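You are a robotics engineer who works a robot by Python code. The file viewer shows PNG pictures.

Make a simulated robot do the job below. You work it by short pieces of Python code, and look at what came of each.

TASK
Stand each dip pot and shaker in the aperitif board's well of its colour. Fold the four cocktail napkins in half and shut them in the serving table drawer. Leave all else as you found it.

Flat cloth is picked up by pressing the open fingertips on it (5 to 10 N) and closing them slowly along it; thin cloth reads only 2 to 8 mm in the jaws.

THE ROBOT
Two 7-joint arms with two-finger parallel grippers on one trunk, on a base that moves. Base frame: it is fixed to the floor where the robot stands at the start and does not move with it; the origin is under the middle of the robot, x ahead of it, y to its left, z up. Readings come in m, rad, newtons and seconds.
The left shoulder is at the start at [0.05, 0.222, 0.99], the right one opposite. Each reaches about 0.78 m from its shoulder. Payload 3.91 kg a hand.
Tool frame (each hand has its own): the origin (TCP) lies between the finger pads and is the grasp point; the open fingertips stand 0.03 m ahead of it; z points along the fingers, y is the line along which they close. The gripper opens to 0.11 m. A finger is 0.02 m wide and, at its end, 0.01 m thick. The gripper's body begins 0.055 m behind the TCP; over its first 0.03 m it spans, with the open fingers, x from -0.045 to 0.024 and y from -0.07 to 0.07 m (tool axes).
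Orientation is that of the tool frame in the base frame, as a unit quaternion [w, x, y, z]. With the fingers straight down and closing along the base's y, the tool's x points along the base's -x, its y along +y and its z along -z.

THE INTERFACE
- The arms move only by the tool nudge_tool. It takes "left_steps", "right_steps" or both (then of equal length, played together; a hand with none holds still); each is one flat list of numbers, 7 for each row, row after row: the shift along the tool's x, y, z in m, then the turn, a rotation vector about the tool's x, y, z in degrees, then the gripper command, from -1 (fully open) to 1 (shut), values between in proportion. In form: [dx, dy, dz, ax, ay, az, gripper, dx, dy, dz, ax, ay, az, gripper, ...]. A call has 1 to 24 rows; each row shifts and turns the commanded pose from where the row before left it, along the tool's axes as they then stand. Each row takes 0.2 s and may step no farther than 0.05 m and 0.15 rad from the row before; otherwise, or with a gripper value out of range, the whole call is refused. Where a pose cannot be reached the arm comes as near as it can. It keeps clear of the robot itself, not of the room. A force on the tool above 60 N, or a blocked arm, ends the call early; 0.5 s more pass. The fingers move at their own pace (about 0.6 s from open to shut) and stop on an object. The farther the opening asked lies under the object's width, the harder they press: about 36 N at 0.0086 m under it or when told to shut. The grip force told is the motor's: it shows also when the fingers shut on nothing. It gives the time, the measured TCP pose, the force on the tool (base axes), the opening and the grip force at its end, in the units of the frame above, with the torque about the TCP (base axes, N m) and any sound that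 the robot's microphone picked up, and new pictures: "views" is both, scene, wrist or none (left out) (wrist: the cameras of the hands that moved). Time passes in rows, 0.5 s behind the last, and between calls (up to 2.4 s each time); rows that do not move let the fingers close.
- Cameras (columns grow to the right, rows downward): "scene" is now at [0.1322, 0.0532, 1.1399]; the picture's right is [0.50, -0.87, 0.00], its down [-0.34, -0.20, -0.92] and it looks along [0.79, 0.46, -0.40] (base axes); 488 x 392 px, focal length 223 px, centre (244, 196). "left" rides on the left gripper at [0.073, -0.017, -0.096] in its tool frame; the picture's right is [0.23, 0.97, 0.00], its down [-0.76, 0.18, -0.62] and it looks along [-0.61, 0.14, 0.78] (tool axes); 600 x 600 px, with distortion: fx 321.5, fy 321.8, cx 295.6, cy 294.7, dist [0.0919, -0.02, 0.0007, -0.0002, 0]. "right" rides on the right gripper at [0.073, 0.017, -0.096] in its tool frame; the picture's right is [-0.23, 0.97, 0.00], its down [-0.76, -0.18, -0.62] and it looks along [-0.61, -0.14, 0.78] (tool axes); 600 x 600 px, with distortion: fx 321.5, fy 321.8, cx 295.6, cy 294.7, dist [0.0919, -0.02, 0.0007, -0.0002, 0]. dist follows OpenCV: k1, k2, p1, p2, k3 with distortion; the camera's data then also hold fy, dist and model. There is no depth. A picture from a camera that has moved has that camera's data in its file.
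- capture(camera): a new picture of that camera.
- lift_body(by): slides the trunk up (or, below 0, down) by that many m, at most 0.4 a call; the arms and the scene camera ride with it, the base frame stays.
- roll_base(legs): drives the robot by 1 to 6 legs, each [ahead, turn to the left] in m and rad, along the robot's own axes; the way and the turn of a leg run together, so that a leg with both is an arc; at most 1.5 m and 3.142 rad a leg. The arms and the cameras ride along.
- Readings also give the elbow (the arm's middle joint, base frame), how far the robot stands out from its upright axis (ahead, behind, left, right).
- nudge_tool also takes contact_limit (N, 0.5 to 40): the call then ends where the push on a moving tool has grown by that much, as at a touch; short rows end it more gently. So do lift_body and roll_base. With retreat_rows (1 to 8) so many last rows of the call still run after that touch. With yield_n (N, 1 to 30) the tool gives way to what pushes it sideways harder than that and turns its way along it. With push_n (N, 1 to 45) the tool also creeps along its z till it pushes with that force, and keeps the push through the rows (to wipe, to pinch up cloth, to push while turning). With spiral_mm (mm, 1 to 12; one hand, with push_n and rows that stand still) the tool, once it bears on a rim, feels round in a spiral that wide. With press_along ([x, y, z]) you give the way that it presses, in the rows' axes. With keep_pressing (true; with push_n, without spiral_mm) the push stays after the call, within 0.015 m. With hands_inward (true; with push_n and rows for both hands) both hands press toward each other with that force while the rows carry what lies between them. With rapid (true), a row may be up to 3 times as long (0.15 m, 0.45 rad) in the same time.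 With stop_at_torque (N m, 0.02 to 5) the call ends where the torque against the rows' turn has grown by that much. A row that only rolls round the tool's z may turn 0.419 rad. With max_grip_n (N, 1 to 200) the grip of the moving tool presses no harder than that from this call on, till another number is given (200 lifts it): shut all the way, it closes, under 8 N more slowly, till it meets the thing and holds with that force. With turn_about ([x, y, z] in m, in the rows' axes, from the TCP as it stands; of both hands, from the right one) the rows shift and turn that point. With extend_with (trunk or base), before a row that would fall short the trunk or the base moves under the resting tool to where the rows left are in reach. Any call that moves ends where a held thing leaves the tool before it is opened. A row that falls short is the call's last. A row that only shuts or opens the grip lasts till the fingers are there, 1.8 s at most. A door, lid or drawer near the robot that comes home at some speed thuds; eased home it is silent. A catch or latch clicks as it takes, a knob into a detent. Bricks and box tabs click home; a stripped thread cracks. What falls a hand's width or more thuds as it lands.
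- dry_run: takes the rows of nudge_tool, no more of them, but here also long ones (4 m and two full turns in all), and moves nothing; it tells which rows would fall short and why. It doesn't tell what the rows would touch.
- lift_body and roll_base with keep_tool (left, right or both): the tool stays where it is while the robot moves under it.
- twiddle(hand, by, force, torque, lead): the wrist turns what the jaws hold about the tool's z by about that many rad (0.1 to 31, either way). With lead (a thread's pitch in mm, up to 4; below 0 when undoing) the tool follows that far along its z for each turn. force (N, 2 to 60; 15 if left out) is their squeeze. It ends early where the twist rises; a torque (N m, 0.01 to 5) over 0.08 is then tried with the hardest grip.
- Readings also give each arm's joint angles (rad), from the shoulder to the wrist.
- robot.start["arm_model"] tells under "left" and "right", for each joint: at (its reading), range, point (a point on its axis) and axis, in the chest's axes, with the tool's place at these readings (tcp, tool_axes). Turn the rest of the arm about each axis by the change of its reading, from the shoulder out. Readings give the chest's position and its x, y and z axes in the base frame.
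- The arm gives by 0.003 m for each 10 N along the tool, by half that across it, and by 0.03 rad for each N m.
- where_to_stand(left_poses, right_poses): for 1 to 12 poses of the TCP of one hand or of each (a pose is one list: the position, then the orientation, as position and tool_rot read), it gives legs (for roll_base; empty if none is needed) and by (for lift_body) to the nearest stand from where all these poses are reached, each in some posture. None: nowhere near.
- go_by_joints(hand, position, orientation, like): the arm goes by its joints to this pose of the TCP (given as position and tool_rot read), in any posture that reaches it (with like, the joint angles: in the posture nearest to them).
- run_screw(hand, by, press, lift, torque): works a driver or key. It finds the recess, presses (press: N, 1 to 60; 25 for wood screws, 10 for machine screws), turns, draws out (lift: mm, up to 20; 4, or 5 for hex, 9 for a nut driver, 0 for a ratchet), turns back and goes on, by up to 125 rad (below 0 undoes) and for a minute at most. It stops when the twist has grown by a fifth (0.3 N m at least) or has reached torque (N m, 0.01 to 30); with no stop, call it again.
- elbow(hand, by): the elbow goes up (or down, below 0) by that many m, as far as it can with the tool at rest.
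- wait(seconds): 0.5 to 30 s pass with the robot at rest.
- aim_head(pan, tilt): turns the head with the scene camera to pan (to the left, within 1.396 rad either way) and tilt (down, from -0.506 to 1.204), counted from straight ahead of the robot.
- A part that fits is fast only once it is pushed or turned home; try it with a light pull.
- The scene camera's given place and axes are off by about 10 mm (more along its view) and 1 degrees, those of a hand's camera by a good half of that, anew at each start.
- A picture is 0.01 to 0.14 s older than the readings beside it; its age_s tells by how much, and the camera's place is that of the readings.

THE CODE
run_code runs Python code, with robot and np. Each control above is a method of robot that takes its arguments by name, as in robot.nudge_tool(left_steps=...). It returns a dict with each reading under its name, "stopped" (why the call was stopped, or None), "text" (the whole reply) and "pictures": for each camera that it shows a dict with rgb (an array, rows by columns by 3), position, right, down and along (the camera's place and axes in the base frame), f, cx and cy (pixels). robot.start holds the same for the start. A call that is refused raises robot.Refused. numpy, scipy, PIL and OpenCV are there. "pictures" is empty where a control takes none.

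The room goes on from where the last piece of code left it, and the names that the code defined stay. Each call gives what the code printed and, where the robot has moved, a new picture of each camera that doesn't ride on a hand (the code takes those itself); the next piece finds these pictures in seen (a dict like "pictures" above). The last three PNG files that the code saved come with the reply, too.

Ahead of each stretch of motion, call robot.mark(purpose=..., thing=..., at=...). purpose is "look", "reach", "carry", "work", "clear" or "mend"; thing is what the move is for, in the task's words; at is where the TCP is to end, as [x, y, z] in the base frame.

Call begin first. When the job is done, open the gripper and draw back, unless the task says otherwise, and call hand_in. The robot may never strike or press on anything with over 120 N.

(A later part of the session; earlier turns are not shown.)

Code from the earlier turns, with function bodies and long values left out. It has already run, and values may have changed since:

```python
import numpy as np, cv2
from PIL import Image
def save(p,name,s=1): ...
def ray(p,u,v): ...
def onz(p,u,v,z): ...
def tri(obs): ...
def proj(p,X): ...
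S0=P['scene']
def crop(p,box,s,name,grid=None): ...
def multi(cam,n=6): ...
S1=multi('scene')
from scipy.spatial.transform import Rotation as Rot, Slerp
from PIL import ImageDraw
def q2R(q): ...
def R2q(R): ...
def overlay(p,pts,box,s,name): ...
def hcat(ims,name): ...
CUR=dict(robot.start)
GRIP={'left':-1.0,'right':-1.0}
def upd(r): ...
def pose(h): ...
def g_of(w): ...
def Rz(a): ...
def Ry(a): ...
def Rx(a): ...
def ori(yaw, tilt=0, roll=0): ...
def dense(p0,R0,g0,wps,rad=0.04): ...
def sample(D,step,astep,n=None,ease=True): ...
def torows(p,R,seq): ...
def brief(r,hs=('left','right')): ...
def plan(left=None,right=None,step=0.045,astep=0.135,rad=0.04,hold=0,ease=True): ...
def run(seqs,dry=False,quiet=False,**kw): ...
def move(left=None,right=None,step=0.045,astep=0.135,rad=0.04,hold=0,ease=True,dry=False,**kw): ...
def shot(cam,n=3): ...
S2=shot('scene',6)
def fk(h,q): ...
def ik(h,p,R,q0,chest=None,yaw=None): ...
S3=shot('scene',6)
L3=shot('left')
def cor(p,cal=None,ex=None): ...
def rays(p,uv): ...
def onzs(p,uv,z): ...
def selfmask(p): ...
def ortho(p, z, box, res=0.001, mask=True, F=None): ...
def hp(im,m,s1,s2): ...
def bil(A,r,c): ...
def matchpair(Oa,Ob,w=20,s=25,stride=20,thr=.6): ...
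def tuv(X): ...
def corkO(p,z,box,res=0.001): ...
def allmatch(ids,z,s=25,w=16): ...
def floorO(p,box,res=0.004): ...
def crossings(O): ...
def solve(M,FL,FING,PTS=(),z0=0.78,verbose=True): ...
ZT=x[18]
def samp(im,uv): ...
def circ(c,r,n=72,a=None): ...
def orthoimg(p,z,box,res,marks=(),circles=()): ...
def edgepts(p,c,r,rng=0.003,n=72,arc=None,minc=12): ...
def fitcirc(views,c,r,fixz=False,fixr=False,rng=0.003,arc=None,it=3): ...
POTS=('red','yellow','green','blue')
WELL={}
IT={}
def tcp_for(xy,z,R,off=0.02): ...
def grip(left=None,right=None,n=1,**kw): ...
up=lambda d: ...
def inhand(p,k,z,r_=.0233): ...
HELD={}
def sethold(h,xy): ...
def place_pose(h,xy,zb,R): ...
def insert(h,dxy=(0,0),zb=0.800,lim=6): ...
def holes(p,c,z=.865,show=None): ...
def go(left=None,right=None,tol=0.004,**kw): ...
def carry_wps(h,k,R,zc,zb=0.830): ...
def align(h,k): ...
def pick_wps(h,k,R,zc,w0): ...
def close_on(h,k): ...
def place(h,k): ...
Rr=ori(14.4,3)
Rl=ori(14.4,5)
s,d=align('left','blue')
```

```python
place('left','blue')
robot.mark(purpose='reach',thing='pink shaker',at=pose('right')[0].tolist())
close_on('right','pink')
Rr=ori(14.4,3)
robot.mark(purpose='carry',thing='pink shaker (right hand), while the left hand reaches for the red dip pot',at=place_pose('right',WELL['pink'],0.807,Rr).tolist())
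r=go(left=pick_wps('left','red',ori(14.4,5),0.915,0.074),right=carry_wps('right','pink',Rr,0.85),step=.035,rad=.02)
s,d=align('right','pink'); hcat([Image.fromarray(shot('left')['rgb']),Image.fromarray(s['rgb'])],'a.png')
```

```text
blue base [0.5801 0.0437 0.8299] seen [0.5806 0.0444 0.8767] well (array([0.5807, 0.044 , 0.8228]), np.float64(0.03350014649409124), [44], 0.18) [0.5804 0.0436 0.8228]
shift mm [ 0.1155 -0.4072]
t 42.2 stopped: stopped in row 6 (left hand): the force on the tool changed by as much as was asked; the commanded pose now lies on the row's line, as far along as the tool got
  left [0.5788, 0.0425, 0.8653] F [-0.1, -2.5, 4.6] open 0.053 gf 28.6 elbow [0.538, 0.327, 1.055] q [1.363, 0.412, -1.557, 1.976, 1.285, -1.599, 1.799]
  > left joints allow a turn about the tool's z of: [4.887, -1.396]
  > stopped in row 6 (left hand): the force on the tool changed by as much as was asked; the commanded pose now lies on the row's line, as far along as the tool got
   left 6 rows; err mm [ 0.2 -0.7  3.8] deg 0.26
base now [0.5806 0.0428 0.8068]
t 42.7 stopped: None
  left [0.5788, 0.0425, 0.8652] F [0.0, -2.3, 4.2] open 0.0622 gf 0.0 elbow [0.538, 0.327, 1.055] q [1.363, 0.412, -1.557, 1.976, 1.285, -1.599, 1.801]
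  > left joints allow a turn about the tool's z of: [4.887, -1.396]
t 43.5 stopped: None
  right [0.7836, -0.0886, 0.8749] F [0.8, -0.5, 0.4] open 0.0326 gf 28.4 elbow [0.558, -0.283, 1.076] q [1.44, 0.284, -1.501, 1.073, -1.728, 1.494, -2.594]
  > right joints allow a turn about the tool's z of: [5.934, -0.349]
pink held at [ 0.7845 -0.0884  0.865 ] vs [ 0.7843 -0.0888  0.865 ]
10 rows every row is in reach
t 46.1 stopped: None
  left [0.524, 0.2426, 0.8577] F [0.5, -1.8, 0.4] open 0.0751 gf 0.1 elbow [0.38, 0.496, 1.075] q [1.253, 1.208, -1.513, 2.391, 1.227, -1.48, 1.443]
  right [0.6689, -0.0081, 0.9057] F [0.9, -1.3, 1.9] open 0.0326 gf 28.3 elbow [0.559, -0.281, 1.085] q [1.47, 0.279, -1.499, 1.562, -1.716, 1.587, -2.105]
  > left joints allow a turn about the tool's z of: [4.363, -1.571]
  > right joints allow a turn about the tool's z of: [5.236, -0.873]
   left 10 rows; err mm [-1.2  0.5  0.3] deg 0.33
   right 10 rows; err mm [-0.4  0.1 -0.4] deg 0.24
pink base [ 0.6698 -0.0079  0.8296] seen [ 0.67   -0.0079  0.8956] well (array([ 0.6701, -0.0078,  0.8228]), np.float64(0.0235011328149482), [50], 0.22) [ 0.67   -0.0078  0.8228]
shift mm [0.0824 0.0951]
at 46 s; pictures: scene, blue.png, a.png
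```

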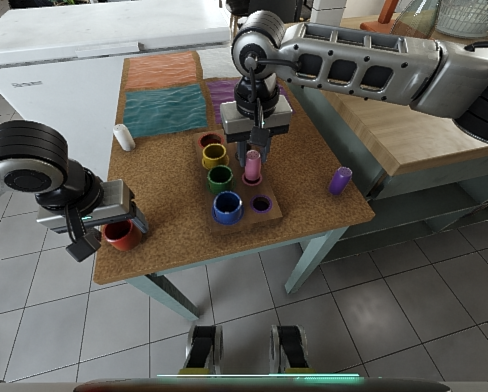

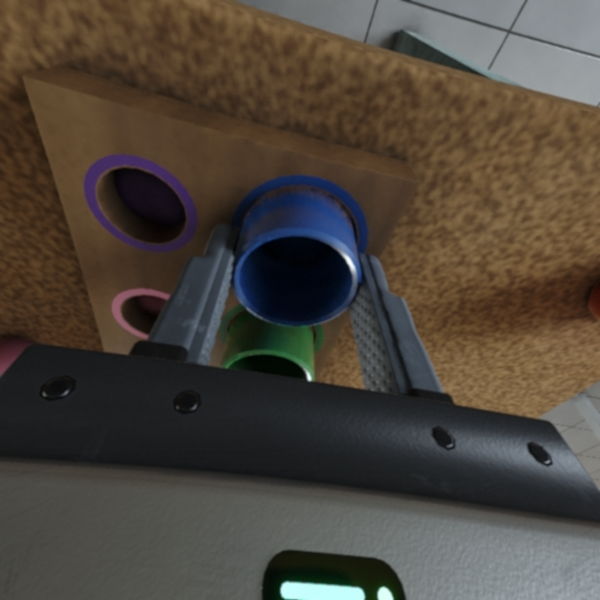

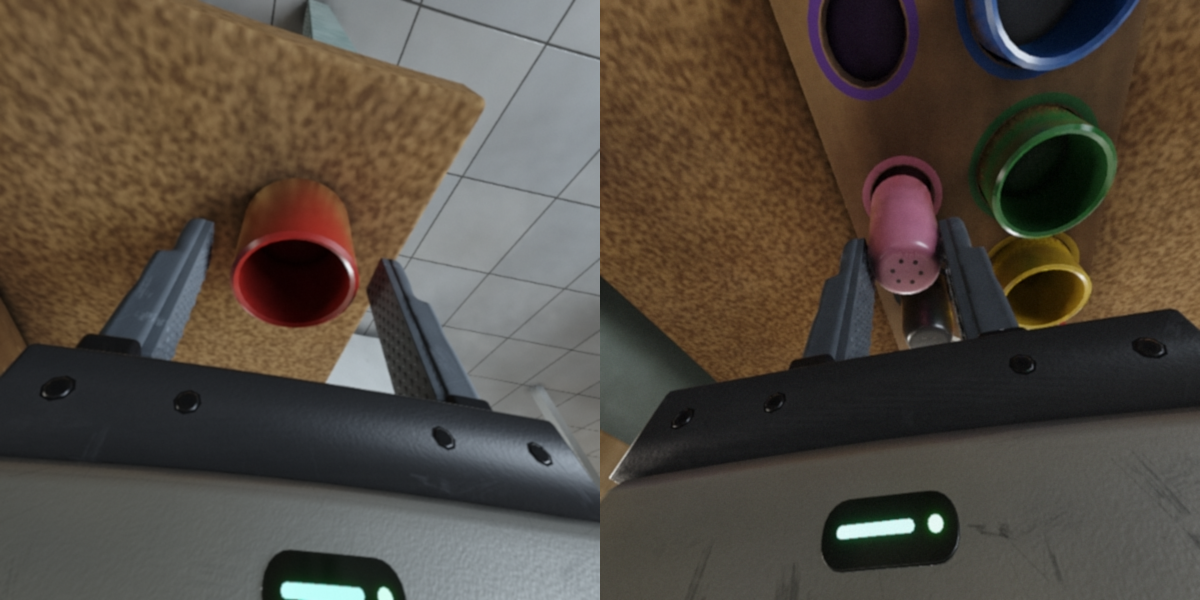

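```python
place('right','pink')
robot.mark(purpose='reach',thing='red dip pot',at=pose('left')[0].tolist())
close_on('left','red')
Rl=ori(14.4,5)
robot.mark(purpose='carry',thing='red dip pot (left hand), while the right hand reaches for the purple shaker',at=place_pose('left',WELL['red'],0.807,Rl).tolist())
w=carry_wps('left','red',Rl,0.868); w=[w[0],(np.r_[0.735,0.165,w[0][0][2]],Rl,None,0.06)]+w[1:]
r=go(left=w,right=pick_wps('right','purple',ori(14.4,3),0.932,0.052),step=.04,rad=.022)
s,d=align('left','red'); hcat([Image.fromarray(s['rgb']),Image.fromarray(shot('right')['rgb'])],'a.png')
```

```text
pink base [ 0.6698 -0.0079  0.8296] seen [ 0.67   -0.0079  0.8956] well (array([ 0.6701, -0.0078,  0.8228]), np.float64(0.023502320724716884), [53], 0.2) [ 0.67   -0.0078  0.8228]
shift mm [0.1141 0.1078]
t 48.1 stopped: stopped in row 6 (right hand): the force on the tool changed by as much as was asked; the commanded pose now lies on the row's line, as far along as the tool got
  right [0.6694, -0.0082, 0.8828] F [0.8, -1.3, 2.4] open 0.0326 gf 28.4 elbow [0.558, -0.281, 1.074] q [1.435, 0.278, -1.527, 1.553, -1.751, 1.548, -2.11]
  > right joints allow a turn about the tool's z of: [5.236, -0.873]
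  > stopped in row 6 (right hand): the force on the tool changed by as much as was asked; the commanded pose now lies on the row's line, as far along as the tool got
   right 6 rows; err mm [ 0.4 -0.2  3.7] deg 0.0
base now [ 0.6703 -0.008   0.8067]
t 48.7 stopped: None
  right [0.6693, -0.0082, 0.8827] F [0.7, -0.7, 1.8] open 0.0418 gf 0.1 elbow [0.558, -0.281, 1.074] q [1.433, 0.278, -1.527, 1.553, -1.751, 1.548, -2.11]
  > right joints allow a turn about the tool's z of: [5.236, -0.873]
t 49.5 stopped: None
  left [0.5241, 0.2425, 0.8581] F [1.2, -1.6, 0.2] open 0.0526 gf 25.4 elbow [0.381, 0.496, 1.075] q [1.255, 1.208, -1.513, 2.391, 1.229, -1.482, 1.443]
  > left joints allow a turn about the tool's z of: [4.363, -1.571]
red held at [0.5276 0.2438 0.8458] vs [0.5269 0.2426 0.8455]
12 rows every row is in reach
t 52.3 stopped: None
  left [0.7922, 0.0977, 0.8895] F [1.6, -0.3, 2.5] open 0.0526 gf 25.1 elbow [0.556, 0.28, 1.079] q [1.452, 0.248, -1.461, 1.037, 1.353, -1.536, 1.028]
  right [0.6526, -0.2025, 0.8731] F [0.9, 0.4, 0.4] open 0.0521 gf 0.2 elbow [0.47, -0.437, 1.072] q [1.37, 0.887, -1.48, 1.878, -1.742, 1.504, -2.4]
  > left joints allow a turn about the tool's z of: [4.014, -1.92]
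  > right joints allow a turn about the tool's z of: [5.411, -0.524]
   left 12 rows; err mm [-0.1  0.   0.2] deg 0.33
   right 12 rows; err mm [ 1.   0.1 -1.9] deg 0.45
red base [0.7957 0.099  0.8302] seen [0.7961 0.099  0.877 ] well (array([0.7959, 0.0991, 0.8228]), np.float64(0.03349811934236067), [44], 0.23) [0.7956 0.0987 0.8228]
shift mm [-0.133   0.1374]
at 52 s; pictures: scene, pink.png, a.png
```

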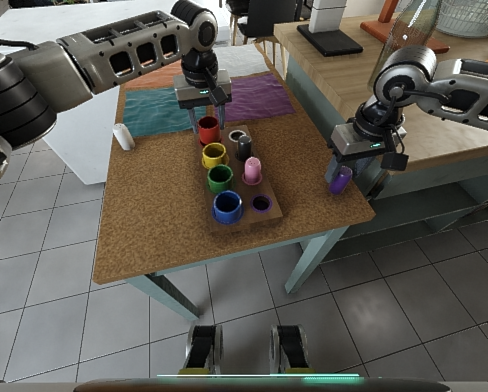

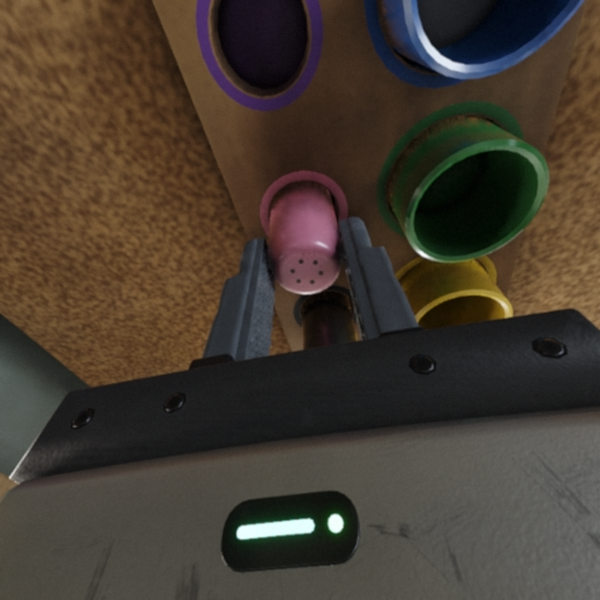

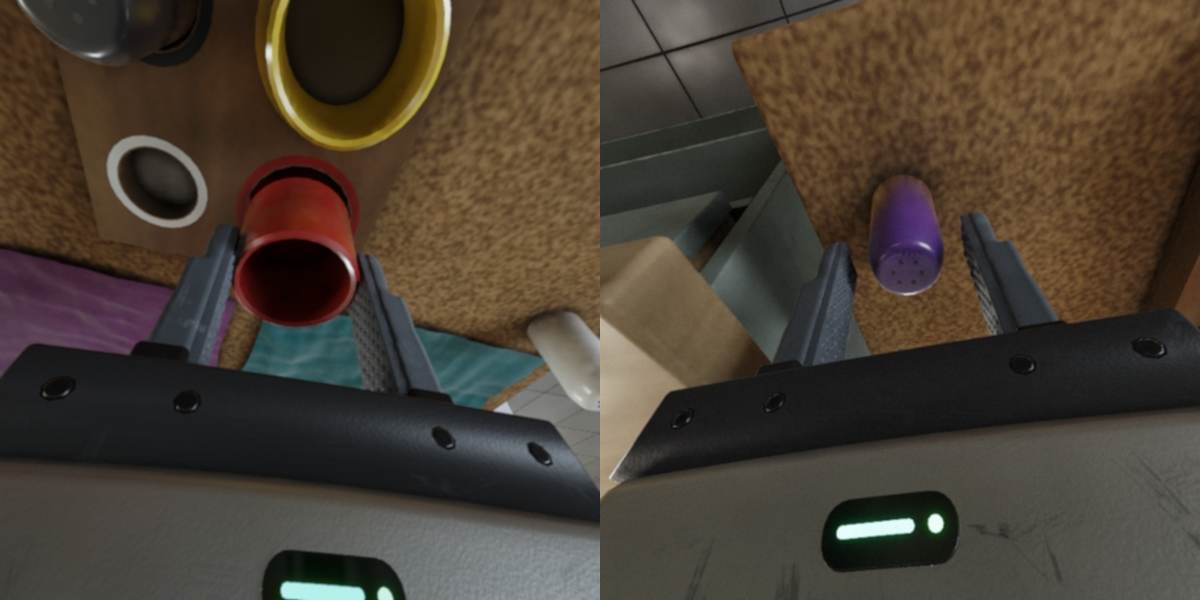

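```python
place('left','red')
robot.mark(purpose='reach',thing='purple shaker',at=pose('right')[0].tolist())
close_on('right','purple')
Rr=ori(14.4,3)
robot.mark(purpose='carry',thing='purple shaker (right hand), while the left hand reaches for the white shaker',at=place_pose('right',WELL['purple'],0.807,Rr).tolist())
r=go(left=pick_wps('left','white',ori(14.4,13),0.93,0.052),right=carry_wps('right','purple',Rr,0.85),step=.038,rad=.02)
s,d=align('right','purple'); hcat([Image.fromarray(shot('left')['rgb']),Image.fromarray(s['rgb'])],'a.png')
```

```text
red base [0.7957 0.099  0.8302] seen [0.796 0.099 0.877] well (array([0.7959, 0.0991, 0.8228]), np.float64(0.03349891360218371), [44], 0.25) [0.7956 0.0987 0.8228]
shift mm [-0.1784  0.1437]
t 53.9 stopped: None
  left [0.7922, 0.0976, 0.8661] F [1.0, 0.0, 7.6] open 0.0526 gf 25.4 elbow [0.554, 0.278, 1.066] q [1.41, 0.243, -1.47, 1.023, 1.325, -1.496, 1.025]
  > left joints allow a turn about the tool's z of: [4.014, -1.92]
   left 6 rows; err mm [ 0.2 -0.2  3.8] deg 0.11
base now [0.7958 0.0989 0.8068]
t 54.9 stopped: None
  left [0.7923, 0.0975, 0.8659] F [-0.1, -0.7, 1.8] open 0.0624 gf 0.0 elbow [0.554, 0.278, 1.066] q [1.41, 0.241, -1.468, 1.021, 1.326, -1.497, 1.023]
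  > left joints allow a turn about the tool's z of: [4.014, -2.094]
t 55.7 stopped: None
  right [0.6522, -0.2025, 0.8739] F [0.8, 0.2, 0.0] open 0.0326 gf 28.2 elbow [0.47, -0.437, 1.073] q [1.372, 0.887, -1.478, 1.881, -1.742, 1.506, -2.396]
  > right joints allow a turn about the tool's z of: [5.411, -0.524]
purple held at [ 0.6526 -0.2025  0.865 ] vs [ 0.6526 -0.2023  0.865 ]
10 rows every row is in reach
t 58.1 stopped: None
  left [0.7934, 0.324, 0.8691] F [2.9, -0.1, 3.7] open 0.0523 gf 0.2 elbow [0.484, 0.42, 1.069] q [1.368, 0.778, -1.422, 1.239, 1.293, -1.356, 0.71]
  right [0.5988, -0.0253, 0.9046] F [0.5, 0.5, -0.4] open 0.0326 gf 28.3 elbow [0.55, -0.314, 1.075] q [1.435, 0.391, -1.482, 1.894, -1.728, 1.625, -1.888]
  > left joints allow a turn about the tool's z of: [3.665, -2.269]
  > right joints allow a turn about the tool's z of: [4.887, -1.047]
   left 10 rows; err mm [ 0.2  0.8 -5.4] deg 0.48
   right 10 rows; err mm [ 0.9  0.5 -0.5] deg 0.33
Traceback (most recent call last):
  File "code30", line 7, in <module>
    r=go(left=pick_wps('left','white',ori(14.4,13),0.93,0.052),right=carry_wps('right','purple',Rr,0.85),step=.038,rad=.02)
  File "code24", line 10, in go
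    if w: assert np.linalg.norm(pose(h)[0]-w[-1][0])<tol,h+' short'
                 ^^^^^^^^^^^^^^^^^^^^^^^^^^^^^^^^^^^^^^^
AssertionError: left short
at 58 s; pictures: scene, red.png
```

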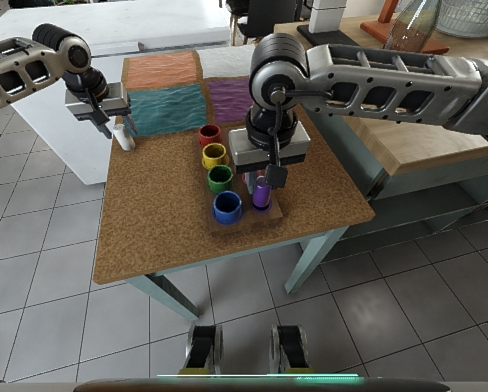

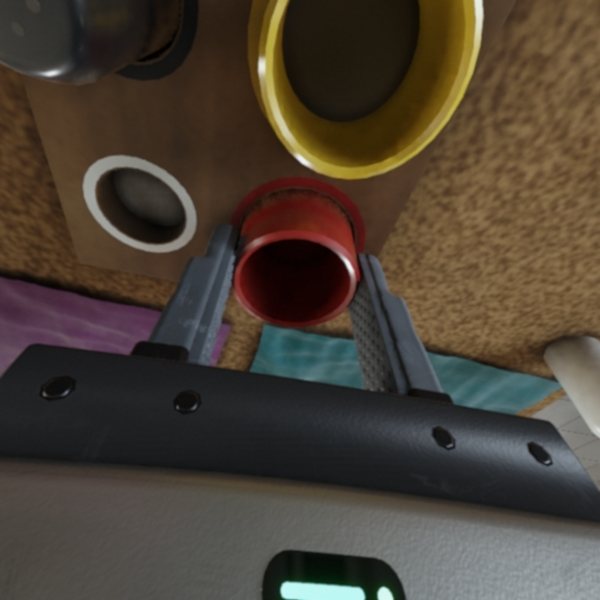

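```python
save(shot('left'),'a.png',1)
place('right','purple')
robot.mark(purpose='reach',thing='white shaker',at=pose('left')[0].tolist())
close_on('left','white')
Rl=ori(14.4,13)
robot.mark(purpose='carry',thing='white shaker',at=place_pose('left',WELL['white'],0.807,Rl).tolist())
p0,R0_=pose('right')
wr_=[(p0+up(.06),R0_),(np.array([0.56,-0.24,1.0]),ori(10,5),g_of(.06))]
r=go(left=carry_wps('left','white',Rl,0.876),right=wr_,step=.038,rad=.022,tol=.006)
s,d=align('left','white'); save(s,'b.png',1)
```

```text
purple base [ 0.5992 -0.0254  0.8295] seen [ 0.5992 -0.0252  0.8955] well (array([ 0.5984, -0.026 ,  0.8228]), np.float64(0.02349868237845787), [50], 0.21) [ 0.5983 -0.0262  0.8228]
shift mm [-0.8335 -0.7217]
t 60.1 stopped: stopped in row 6 (right hand): the force on the tool changed by as much as was asked; the commanded pose now lies on the row's line, as far along as the tool got
  right [0.5973, -0.0262, 0.8818] F [1.2, 0.5, 1.4] open 0.0326 gf 28.8 elbow [0.548, -0.315, 1.064] q [1.396, 0.396, -1.517, 1.894, -1.777, 1.59, -1.89]
  > right joints allow a turn about the tool's z of: [5.061, -1.047]
  > stopped in row 6 (right hand): the force on the tool changed by as much as was asked; the commanded pose now lies on the row's line, as far along as the tool got
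   right 6 rows; err mm [-0.7 -0.2  3.7] deg 0.16
base now [ 0.5977 -0.0265  0.8067]
t 60.5 stopped: None
  right [0.5973, -0.0262, 0.8818] F [1.3, 0.5, 1.2] open 0.0427 gf 0.0 elbow [0.548, -0.315, 1.064] q [1.396, 0.396, -1.518, 1.894, -1.777, 1.59, -1.89]
  > right joints allow a turn about the tool's z of: [5.061, -1.047]
t 61.2 stopped: None
  left [0.7934, 0.3236, 0.8698] F [2.9, -0.6, 2.6] open 0.0329 gf 27.9 elbow [0.484, 0.42, 1.07] q [1.37, 0.778, -1.422, 1.241, 1.293, -1.356, 0.71]
  > left joints allow a turn about the tool's z of: [3.665, -2.269]
white held at [0.7978 0.3249 0.865 ] vs [0.7976 0.3243 0.865 ]
12 rows every row is in reach
t 64.1 stopped: None
  left [0.8089, 0.0268, 0.9012] F [-0.2, -0.1, 0.3] open 0.0329 gf 29.2 elbow [0.561, 0.22, 1.081] q [1.45, 0.045, -1.431, 0.909, 1.194, -1.492, 1.098]
  right [0.5606, -0.2396, 1.0004] F [1.6, 0.0, -1.9] open 0.059 gf 0.0 elbow [0.407, -0.485, 1.115] q [1.531, 1.159, -1.225, 2.253, -1.45, 1.772, -2.211]
  > left joints allow a turn about the tool's z of: [4.014, -1.92]
  > right joints allow a turn about the tool's z of: [5.236, -0.698]
   left 12 rows; err mm [ 0.1 -0.4  0.2] deg 0.36
   right 12 rows; err mm [0.6 0.4 0.4] deg 0.38
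white base [0.8138 0.0283 0.8302] seen [0.8136 0.0281 0.8962] well (array([0.8136, 0.0294, 0.8228]), np.float64(0.02351013527188093), [53], 0.22) [0.8135 0.0289 0.8228]
shift mm [-0.0153  1.3027]
at 64 s; pictures: scene, a.png, purple.png, b.png
```

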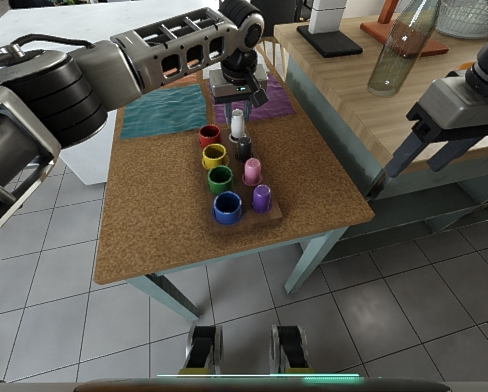

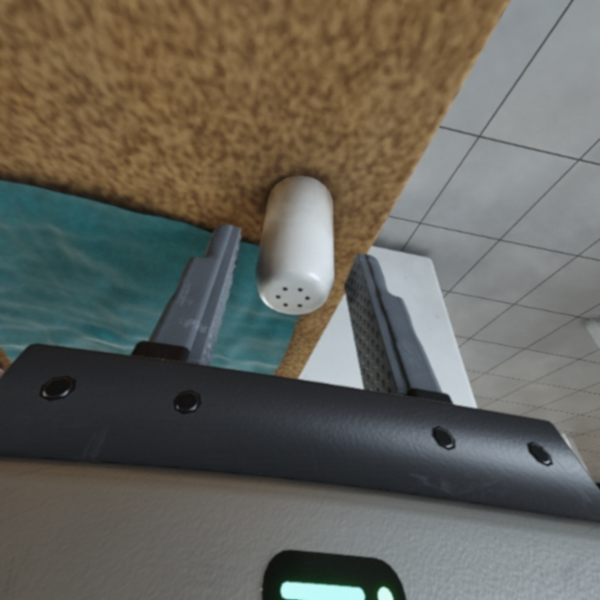

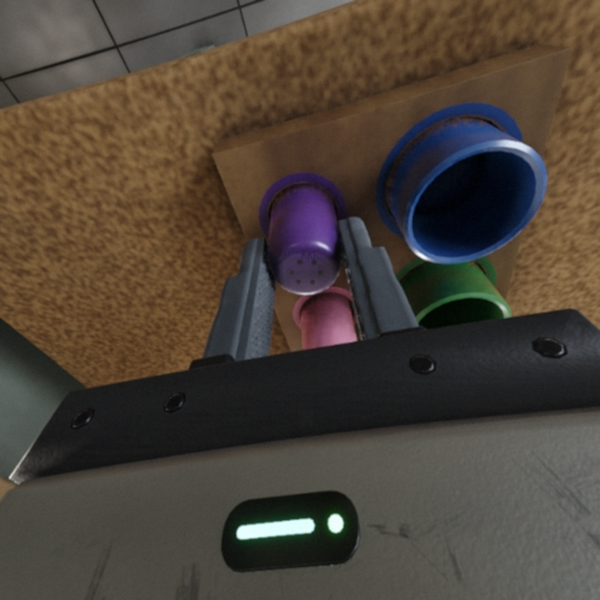

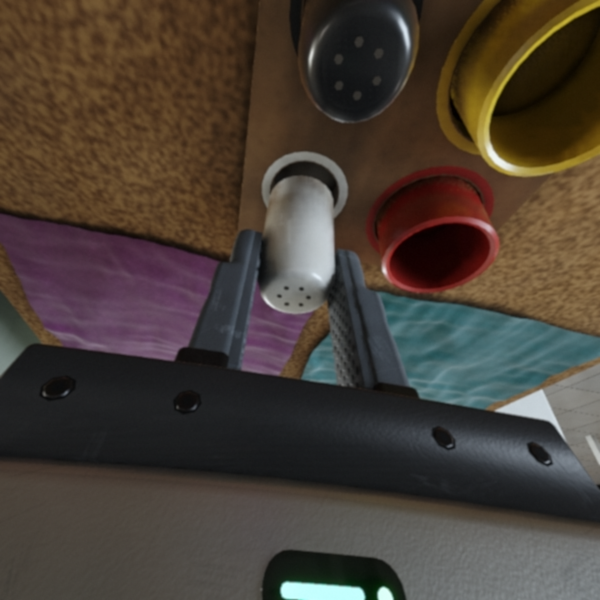

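```python
CMD={}
_run0=run
def cpose(h): return CMD[h] if h in CMD else pose(h)
def plan(left=None,right=None,step=0.045,astep=0.135,rad=0.04,hold=0,ease=True):
    W={h:w for h,w in(('left',left),('right',right)) if w}
    D={h:dense(*cpose(h),GRIP[h],w,rad) for h,w in W.items()}
    n=max(sample(d,step,astep,ease=ease) for d in D.values())
    seqs={h:sample(d,step,astep,n,ease) for h,d in D.items()}
    for h in seqs: seqs[h]+= [seqs[h][-1]]*hold
    return seqs
def run(seqs,dry=False,quiet=False,**kw):
    rows={h:torows(*cpose(h),s) for h,s in seqs.items()}; n=len(next(iter(rows.values())))
    if dry:
        if n>24:
            k=int(np.ceil(n/24)); rows={h:torows(*cpose(h),s[(n-1)%k::k]) for h,s in seqs.items()}
        r=robot.dry_run(**{h+'_steps':[float(x) for row in v for x in row] for h,v in rows.items()}); print(n,'rows',r['text']); return r
    for i in range(0,n,24):
        r=upd(robot.nudge_tool(**{h+'_steps':[float(x) for row in v[i:i+24] for x in row] for h,v in rows.items()},**kw))
        for h in rows: GRIP[h]=rows[h][min(i+23,n-1)][6]
        bad=r['stopped'] or 'out of reach' in r['text']
        if bad: break
    if not quiet: brief(r,list(rows))
    for h in seqs:
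        if bad or 'push_n' in kw or 'yield_n' in kw or 'extend_with' in kw: CMD.pop(h,None)
        else: CMD[h]=seqs[h][-1][:2]
        p,R=pose(h); print('  ',h,n,'rows; err mm',np.round((p-seqs[h][-1][0])*1000,1),'deg',round(np.degrees(Rot.from_matrix(R.T@seqs[h][-1][1]).magnitude()),2))
    return r
place('left','white')
p0,R0_=pose('left')
robot.mark(purpose='clear',thing='white shaker',at=[0.56,0.24,1.0])
r=go(left=[(p0+up(.065),R0_),(np.array([0.56,0.24,1.0]),ori(0,5),g_of(.06))],rad=.03,tol=.007)
S6=shot('scene',6);crop(S6,(170,100,320,250),7,'a.png')
print(tuv(onz(cor(S0),218/3,835/3,0)),tuv(onz(cor(S0),402/3,675/3,0)),tuv(onz(cor(S2),288/3,486/3,0)))
o,d=ray(cor(L3),285,370.5)
for t in np.arange(.4,.7,.04): print(tuv(o+d*t),(o+d*t)[2])
```

```text
white base [0.8138 0.0283 0.8302] seen [0.8136 0.0281 0.8962] well (array([0.8136, 0.0294, 0.8228]), np.float64(0.0235097611083788), [54], 0.24) [0.8135 0.0289 0.8228]
shift mm [-0.0237  1.3058]
t 66.0 stopped: stopped in row 6 (left hand): the force on the tool changed by as much as was asked; the commanded pose now lies on the row's line, as far along as the tool got
  left [0.8087, 0.0282, 0.8778] F [3.7, 0.1, 3.6] open 0.0329 gf 28.5 elbow [0.56, 0.22, 1.072] q [1.435, 0.047, -1.484, 0.901, 1.215, -1.44, 1.105]
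  > left joints allow a turn about the tool's z of: [4.014, -1.92]
  > stopped in row 6 (left hand): the force on the tool changed by as much as was asked; the commanded pose now lies on the row's line, as far along as the tool got
   left 6 rows; err mm [-0.2  0.1  3.8] deg 0.16
base now [0.8135 0.0297 0.8068]
t 66.8 stopped: None
  left [0.8086, 0.0283, 0.8775] F [3.1, 0.4, 2.7] open 0.0418 gf 0.1 elbow [0.56, 0.219, 1.072] q [1.436, 0.044, -1.487, 0.897, 1.213, -1.443, 1.103]
  > left joints allow a turn about the tool's z of: [4.014, -1.92]
10 rows every row is in reach
t 69.3 stopped: None
  left [0.5591, 0.2395, 1.001] F [1.3, -1.4, 1.3] open 0.0605 gf 0.0 elbow [0.41, 0.484, 1.111] q [1.517, 1.115, -1.199, 2.25, 1.674, -1.799, 1.127]
  > left joints allow a turn about the tool's z of: [4.014, -1.745]
   left 10 rows; err mm [-0.9 -0.5  1. ] deg 0.23
[[0.4549 1.3323]] [[1.1711 1.4215]] [[1.0232 0.5917]]
[[0.4567 0.0085]] 0.8250773390171225
[[0.4881 0.0068]] 0.8002797850354146
[[0.5194 0.0052]] 0.7754822310537066
[[0.5508 0.0036]] 0.7506846770719988
[[0.5821 0.0019]] 0.7258871230902908
[[0.6135 0.0003]] 0.701089569108583
[[ 0.6448 -0.0014]] 0.676292015126875
[[ 0.6761 -0.003 ]] 0.651494461145167
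at 69 s; pictures: scene, white.png, a.png
```

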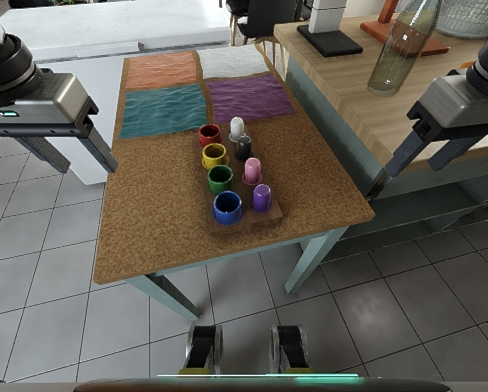

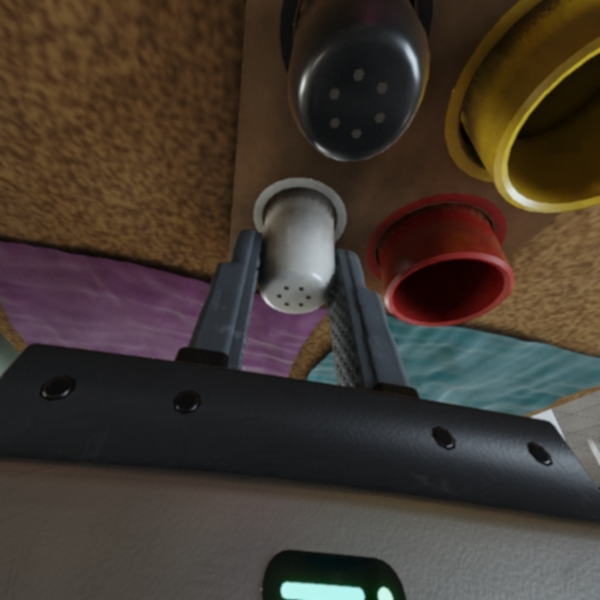

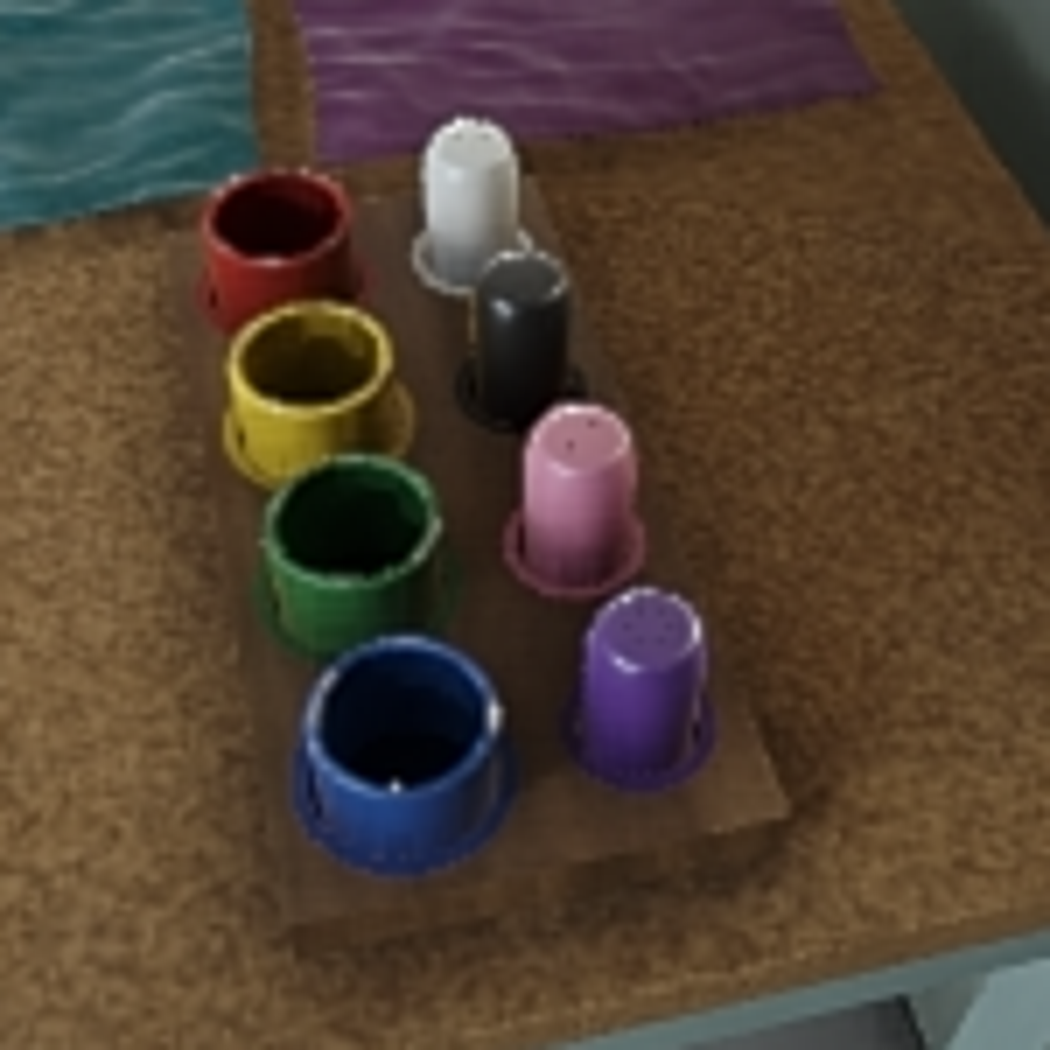

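```python
q=cor(S3)
cs=[onz(q,u/3-.33,v/3-.33,ZT) for u,v in[(277,839),(1129,637),(371,171),(775,128)]];print(cs)
print('freezer top',tri([(cor(S1),28.5,141),(cor(S0),208,144.5)]),tri([(cor(S1),231.7,127),(cor(S0),364,154),(cor(S2),229,15),(cor(S3),231,26)]))
HD=14.4-90
TO=np.r_[cs[0][:2],0]; TR=Rz(HD)
def W(X,Y,z): return TO+TR@np.array([X,Y,0.])+up(z)
def Tf(p): return TR.T@(np.array(p)-TO)
def timg(p,z,box,res,marks=(),lines=(),gain=1.,st=0.05):
    im=Image.fromarray(np.clip(ortho(p,z,box,res,mask=False,F=(TO,TR))[0]*gain,0,255).astype(np.uint8));d=ImageDraw.Draw(im)
    f=lambda x,y:((box[3]-y)/res,(box[1]-x)/res)
    for x_ in np.arange(np.ceil(box[0]/st)*st,box[1],st):
        a=f(x_,box[3]); d.line([a,(8,a[1])],fill=(255,255,0)); d.text((10,a[1]-5),'%.2f'%x_,fill=(255,255,0))
    for y_ in np.arange(np.ceil(box[2]/st)*st,box[3],st):
        a=f(box[1],y_); d.line([a,(a[0],8)],fill=(255,255,0)); d.text((a[0]-10,10),'%.2f'%y_,fill=(255,255,0))
    for m in marks:
        a=f(m[0],m[1]); d.ellipse([a[0]-2,a[1]-2,a[0]+2,a[1]+2],fill=(255,0,0))
    for l in lines: d.line([f(*m[:2]) for m in l],fill=(0,255,255))
    return im
print([Tf(c) for c in cs])
timg(S6,ZT,(-.05,.62,-.05,1.0),.0008).save('a.png')
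robot.mark(purpose='look',thing='the way to the serving table drawer',at=pose('left')[0].tolist())
r=upd(robot.aim_head(pan=1.3,tilt=0.95)); S7=shot('scene'); save(S7,'b.png',2)
print(r['stands out'])
```

```text
[array([0.4448, 0.2811, 0.7988]), array([ 0.5894, -0.276 ,  0.7988]), array([1.3275, 0.5085, 0.7988]), array([ 1.4684, -0.0469,  0.7988])]
freezer top (array([0.5199, 0.3732, 1.0422]), [np.float64(0.008269662555779564), np.float64(0.008269662555779995)]) (array([1.391 , 0.0746, 0.8757]), [np.float64(0.002413743447579041), np.float64(0.0169342690860291), np.float64(0.016364770592722767), np.float64(0.011409179005305914)])
[array([0.    , 0.    , 0.7988]), array([0.5756, 0.0015, 0.7988]), array([-0.0008,  0.9115,  0.7988]), array([0.5722, 0.9098, 0.7988])]
[0.38, 0.29, 0.55, 0.55]
at 71 s; pictures: scene, a.png, b.png
```

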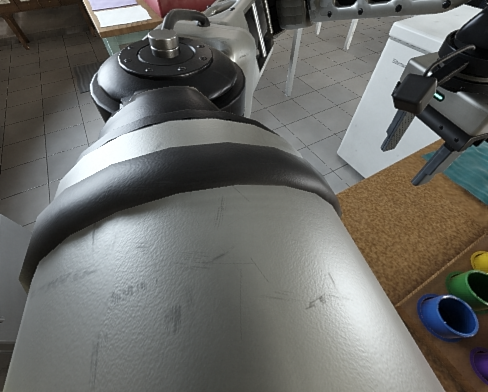

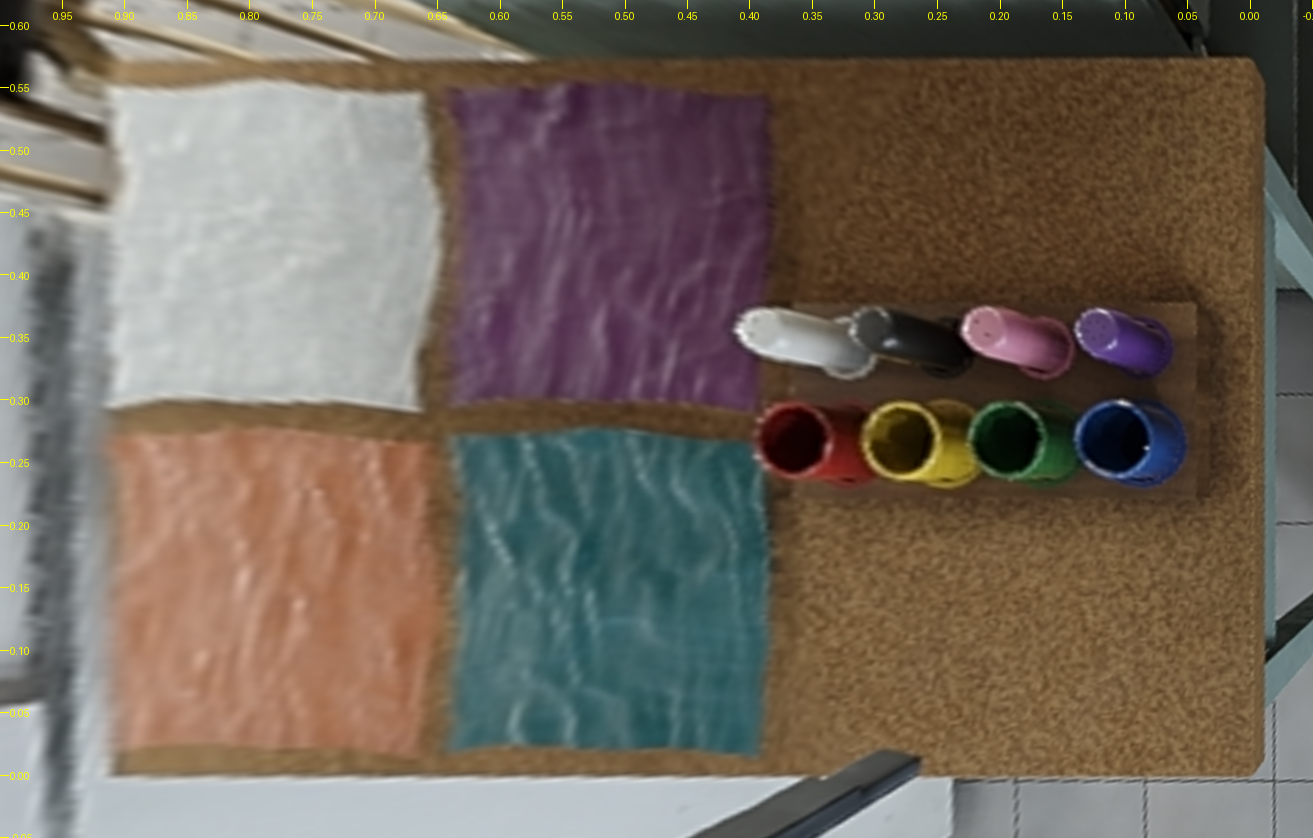

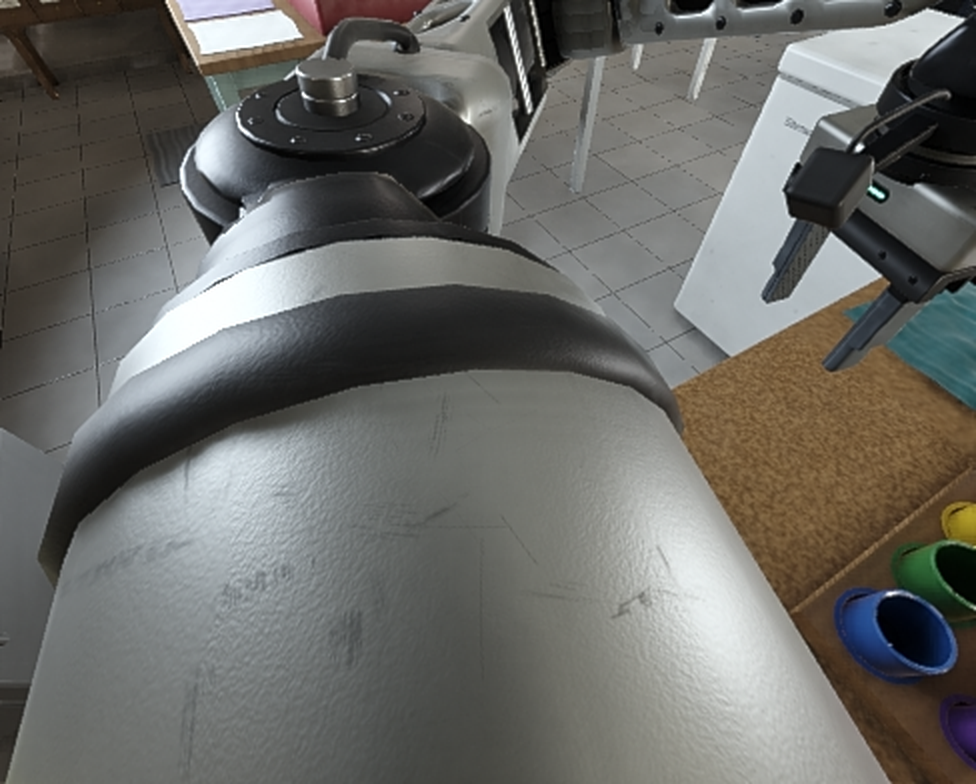

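```python
q=dict(S7); q['rgb']=np.clip(S7['rgb']*1.6,0,255).astype(np.uint8)
crop(q,(0,150,120,392),4,'a.png',20)
c=cor(S7); print(c['position'])
for uv in[(0,214),(24,226),(0,343),(12,343),(0,385),(60,150),(76,68),(82,93),(112,55),(100,37),(289,97),(337,153),(366,178)]:
    print(uv,[np.round(onz(c,*uv,z)[:2],2) for z in(0,0.4,0.8)])
def floorview(ps,box,res=0.004):
    out=[]
    for p in ps:
        im=ortho(p,0,box,res,mask=False)[0]; out.append(Image.fromarray(im))
    return out
hcat([orthoimg(p,0,(-1.0,1.6,-0.5,1.9),0.004) for p in(S7,S2)],'b.png')
```

```text
[0.2736 0.0795 1.2154]
(0, 214) [array([-1.03,  1.19]), array([-0.6 ,  0.82]), array([-0.17,  0.46])]
(24, 226) [array([-0.86,  1.05]), array([-0.49,  0.73]), array([-0.11,  0.41])]
(0, 343) [array([-0.79,  0.41]), array([-0.44,  0.3 ]), array([-0.09,  0.19])]
(12, 343) [array([-0.74,  0.4 ]), array([-0.41,  0.29]), array([-0.07,  0.19])]
(0, 385) [array([-0.74,  0.25]), array([-0.41,  0.19]), array([-0.07,  0.14])]
(60, 150) [array([-0.78,  1.72]), array([-0.43,  1.18]), array([-0.09,  0.64])]
(76, 68) [array([-0.87,  3.13]), array([-0.49,  2.13]), array([-0.12,  1.12])]
(82, 93) [array([-0.73,  2.56]), array([-0.4 ,  1.74]), array([-0.07,  0.93])]
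(112, 55) [array([-0.5 ,  3.37]), array([-0.25,  2.29]), array([0.01, 1.2 ])]
(100, 37) [array([-0.69,  3.99]), array([-0.38,  2.7 ]), array([-0.06,  1.42])]
(289, 97) [array([1.23, 1.94]), array([0.92, 1.33]), array([0.6 , 0.72])]
(337, 153) [array([1.3 , 1.12]), array([0.96, 0.78]), array([0.62, 0.43])]
(366, 178) [array([1.37, 0.84]), array([1.01, 0.59]), array([0.65, 0.34])]
at 71 s; pictures: a.png, b.png
```

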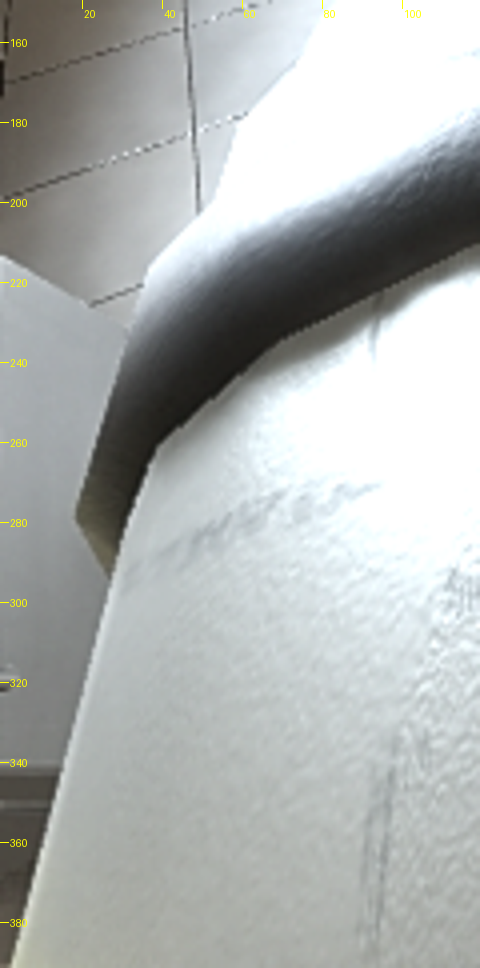

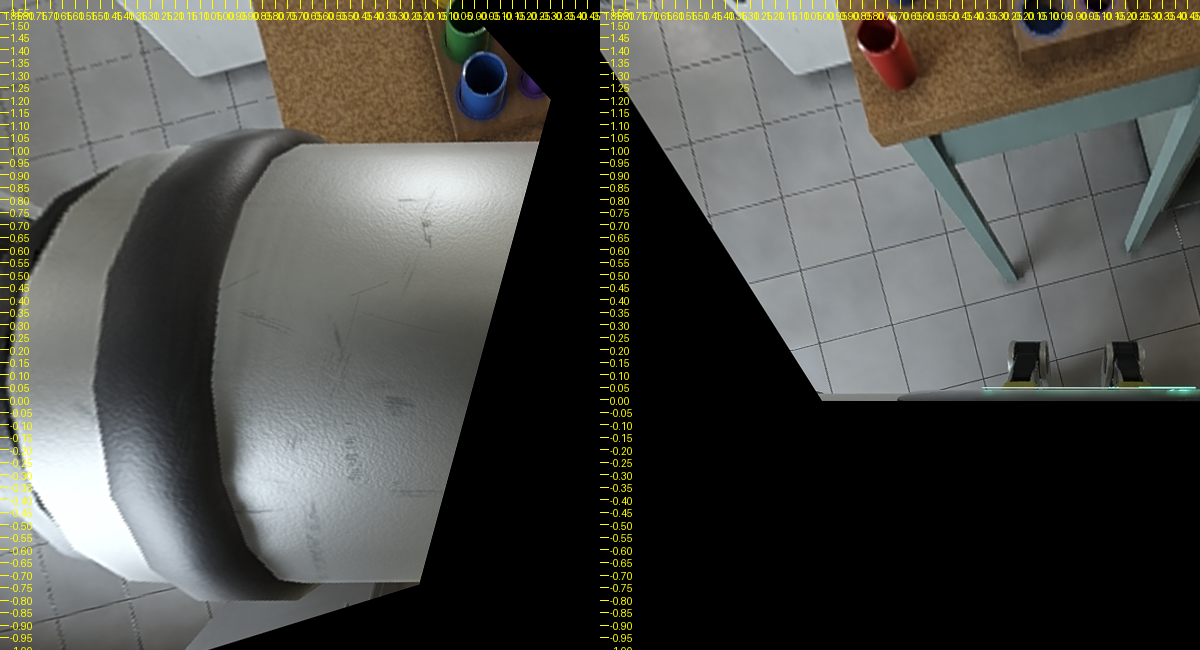

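```python
robot.mark(purpose='reach',thing='serving table drawer',at=W(0,0.6,0.72).tolist())
r=upd(robot.aim_head(pan=0.0,tilt=0.85))
r=upd(robot.roll_base(legs=[[-0.12,1.98]])); CMD.clear(); brief(r)
def where():
    c=np.array(CUR['chest position']);a=CUR['chest axes'][0]; th=np.degrees(np.arctan2(a[1],a[0])); print('chest in table frame',Tf(c),'heading',th-HD); return Tf(c),th-HD
where(); S8=shot('scene'); save(S8,'a.png',2.5)
timg(S8,0,(-1.8,0.4,-1.4,1.4),0.003,st=.2).save('b.png')
```

```text
t 78.1 stopped: None
  left [-0.1849, 0.1539, 1.0007] F [-0.4, 0.9, 1.4] open 0.0605 gf 0.1 elbow [-0.365, -0.068, 1.111] q [1.515, 1.115, -1.199, 2.251, 1.674, -1.799, 1.127]
  right [0.2656, 0.3161, 1.0006] F [1.0, 1.0, -0.4] open 0.059 gf 0.0 elbow [0.548, 0.256, 1.114] q [1.534, 1.155, -1.222, 2.251, -1.445, 1.777, -2.206]
chest in table frame [ 0.2857 -0.3724  1.1121] heading 185.756385441613
at 78 s; pictures: scene, a.png, b.png
```

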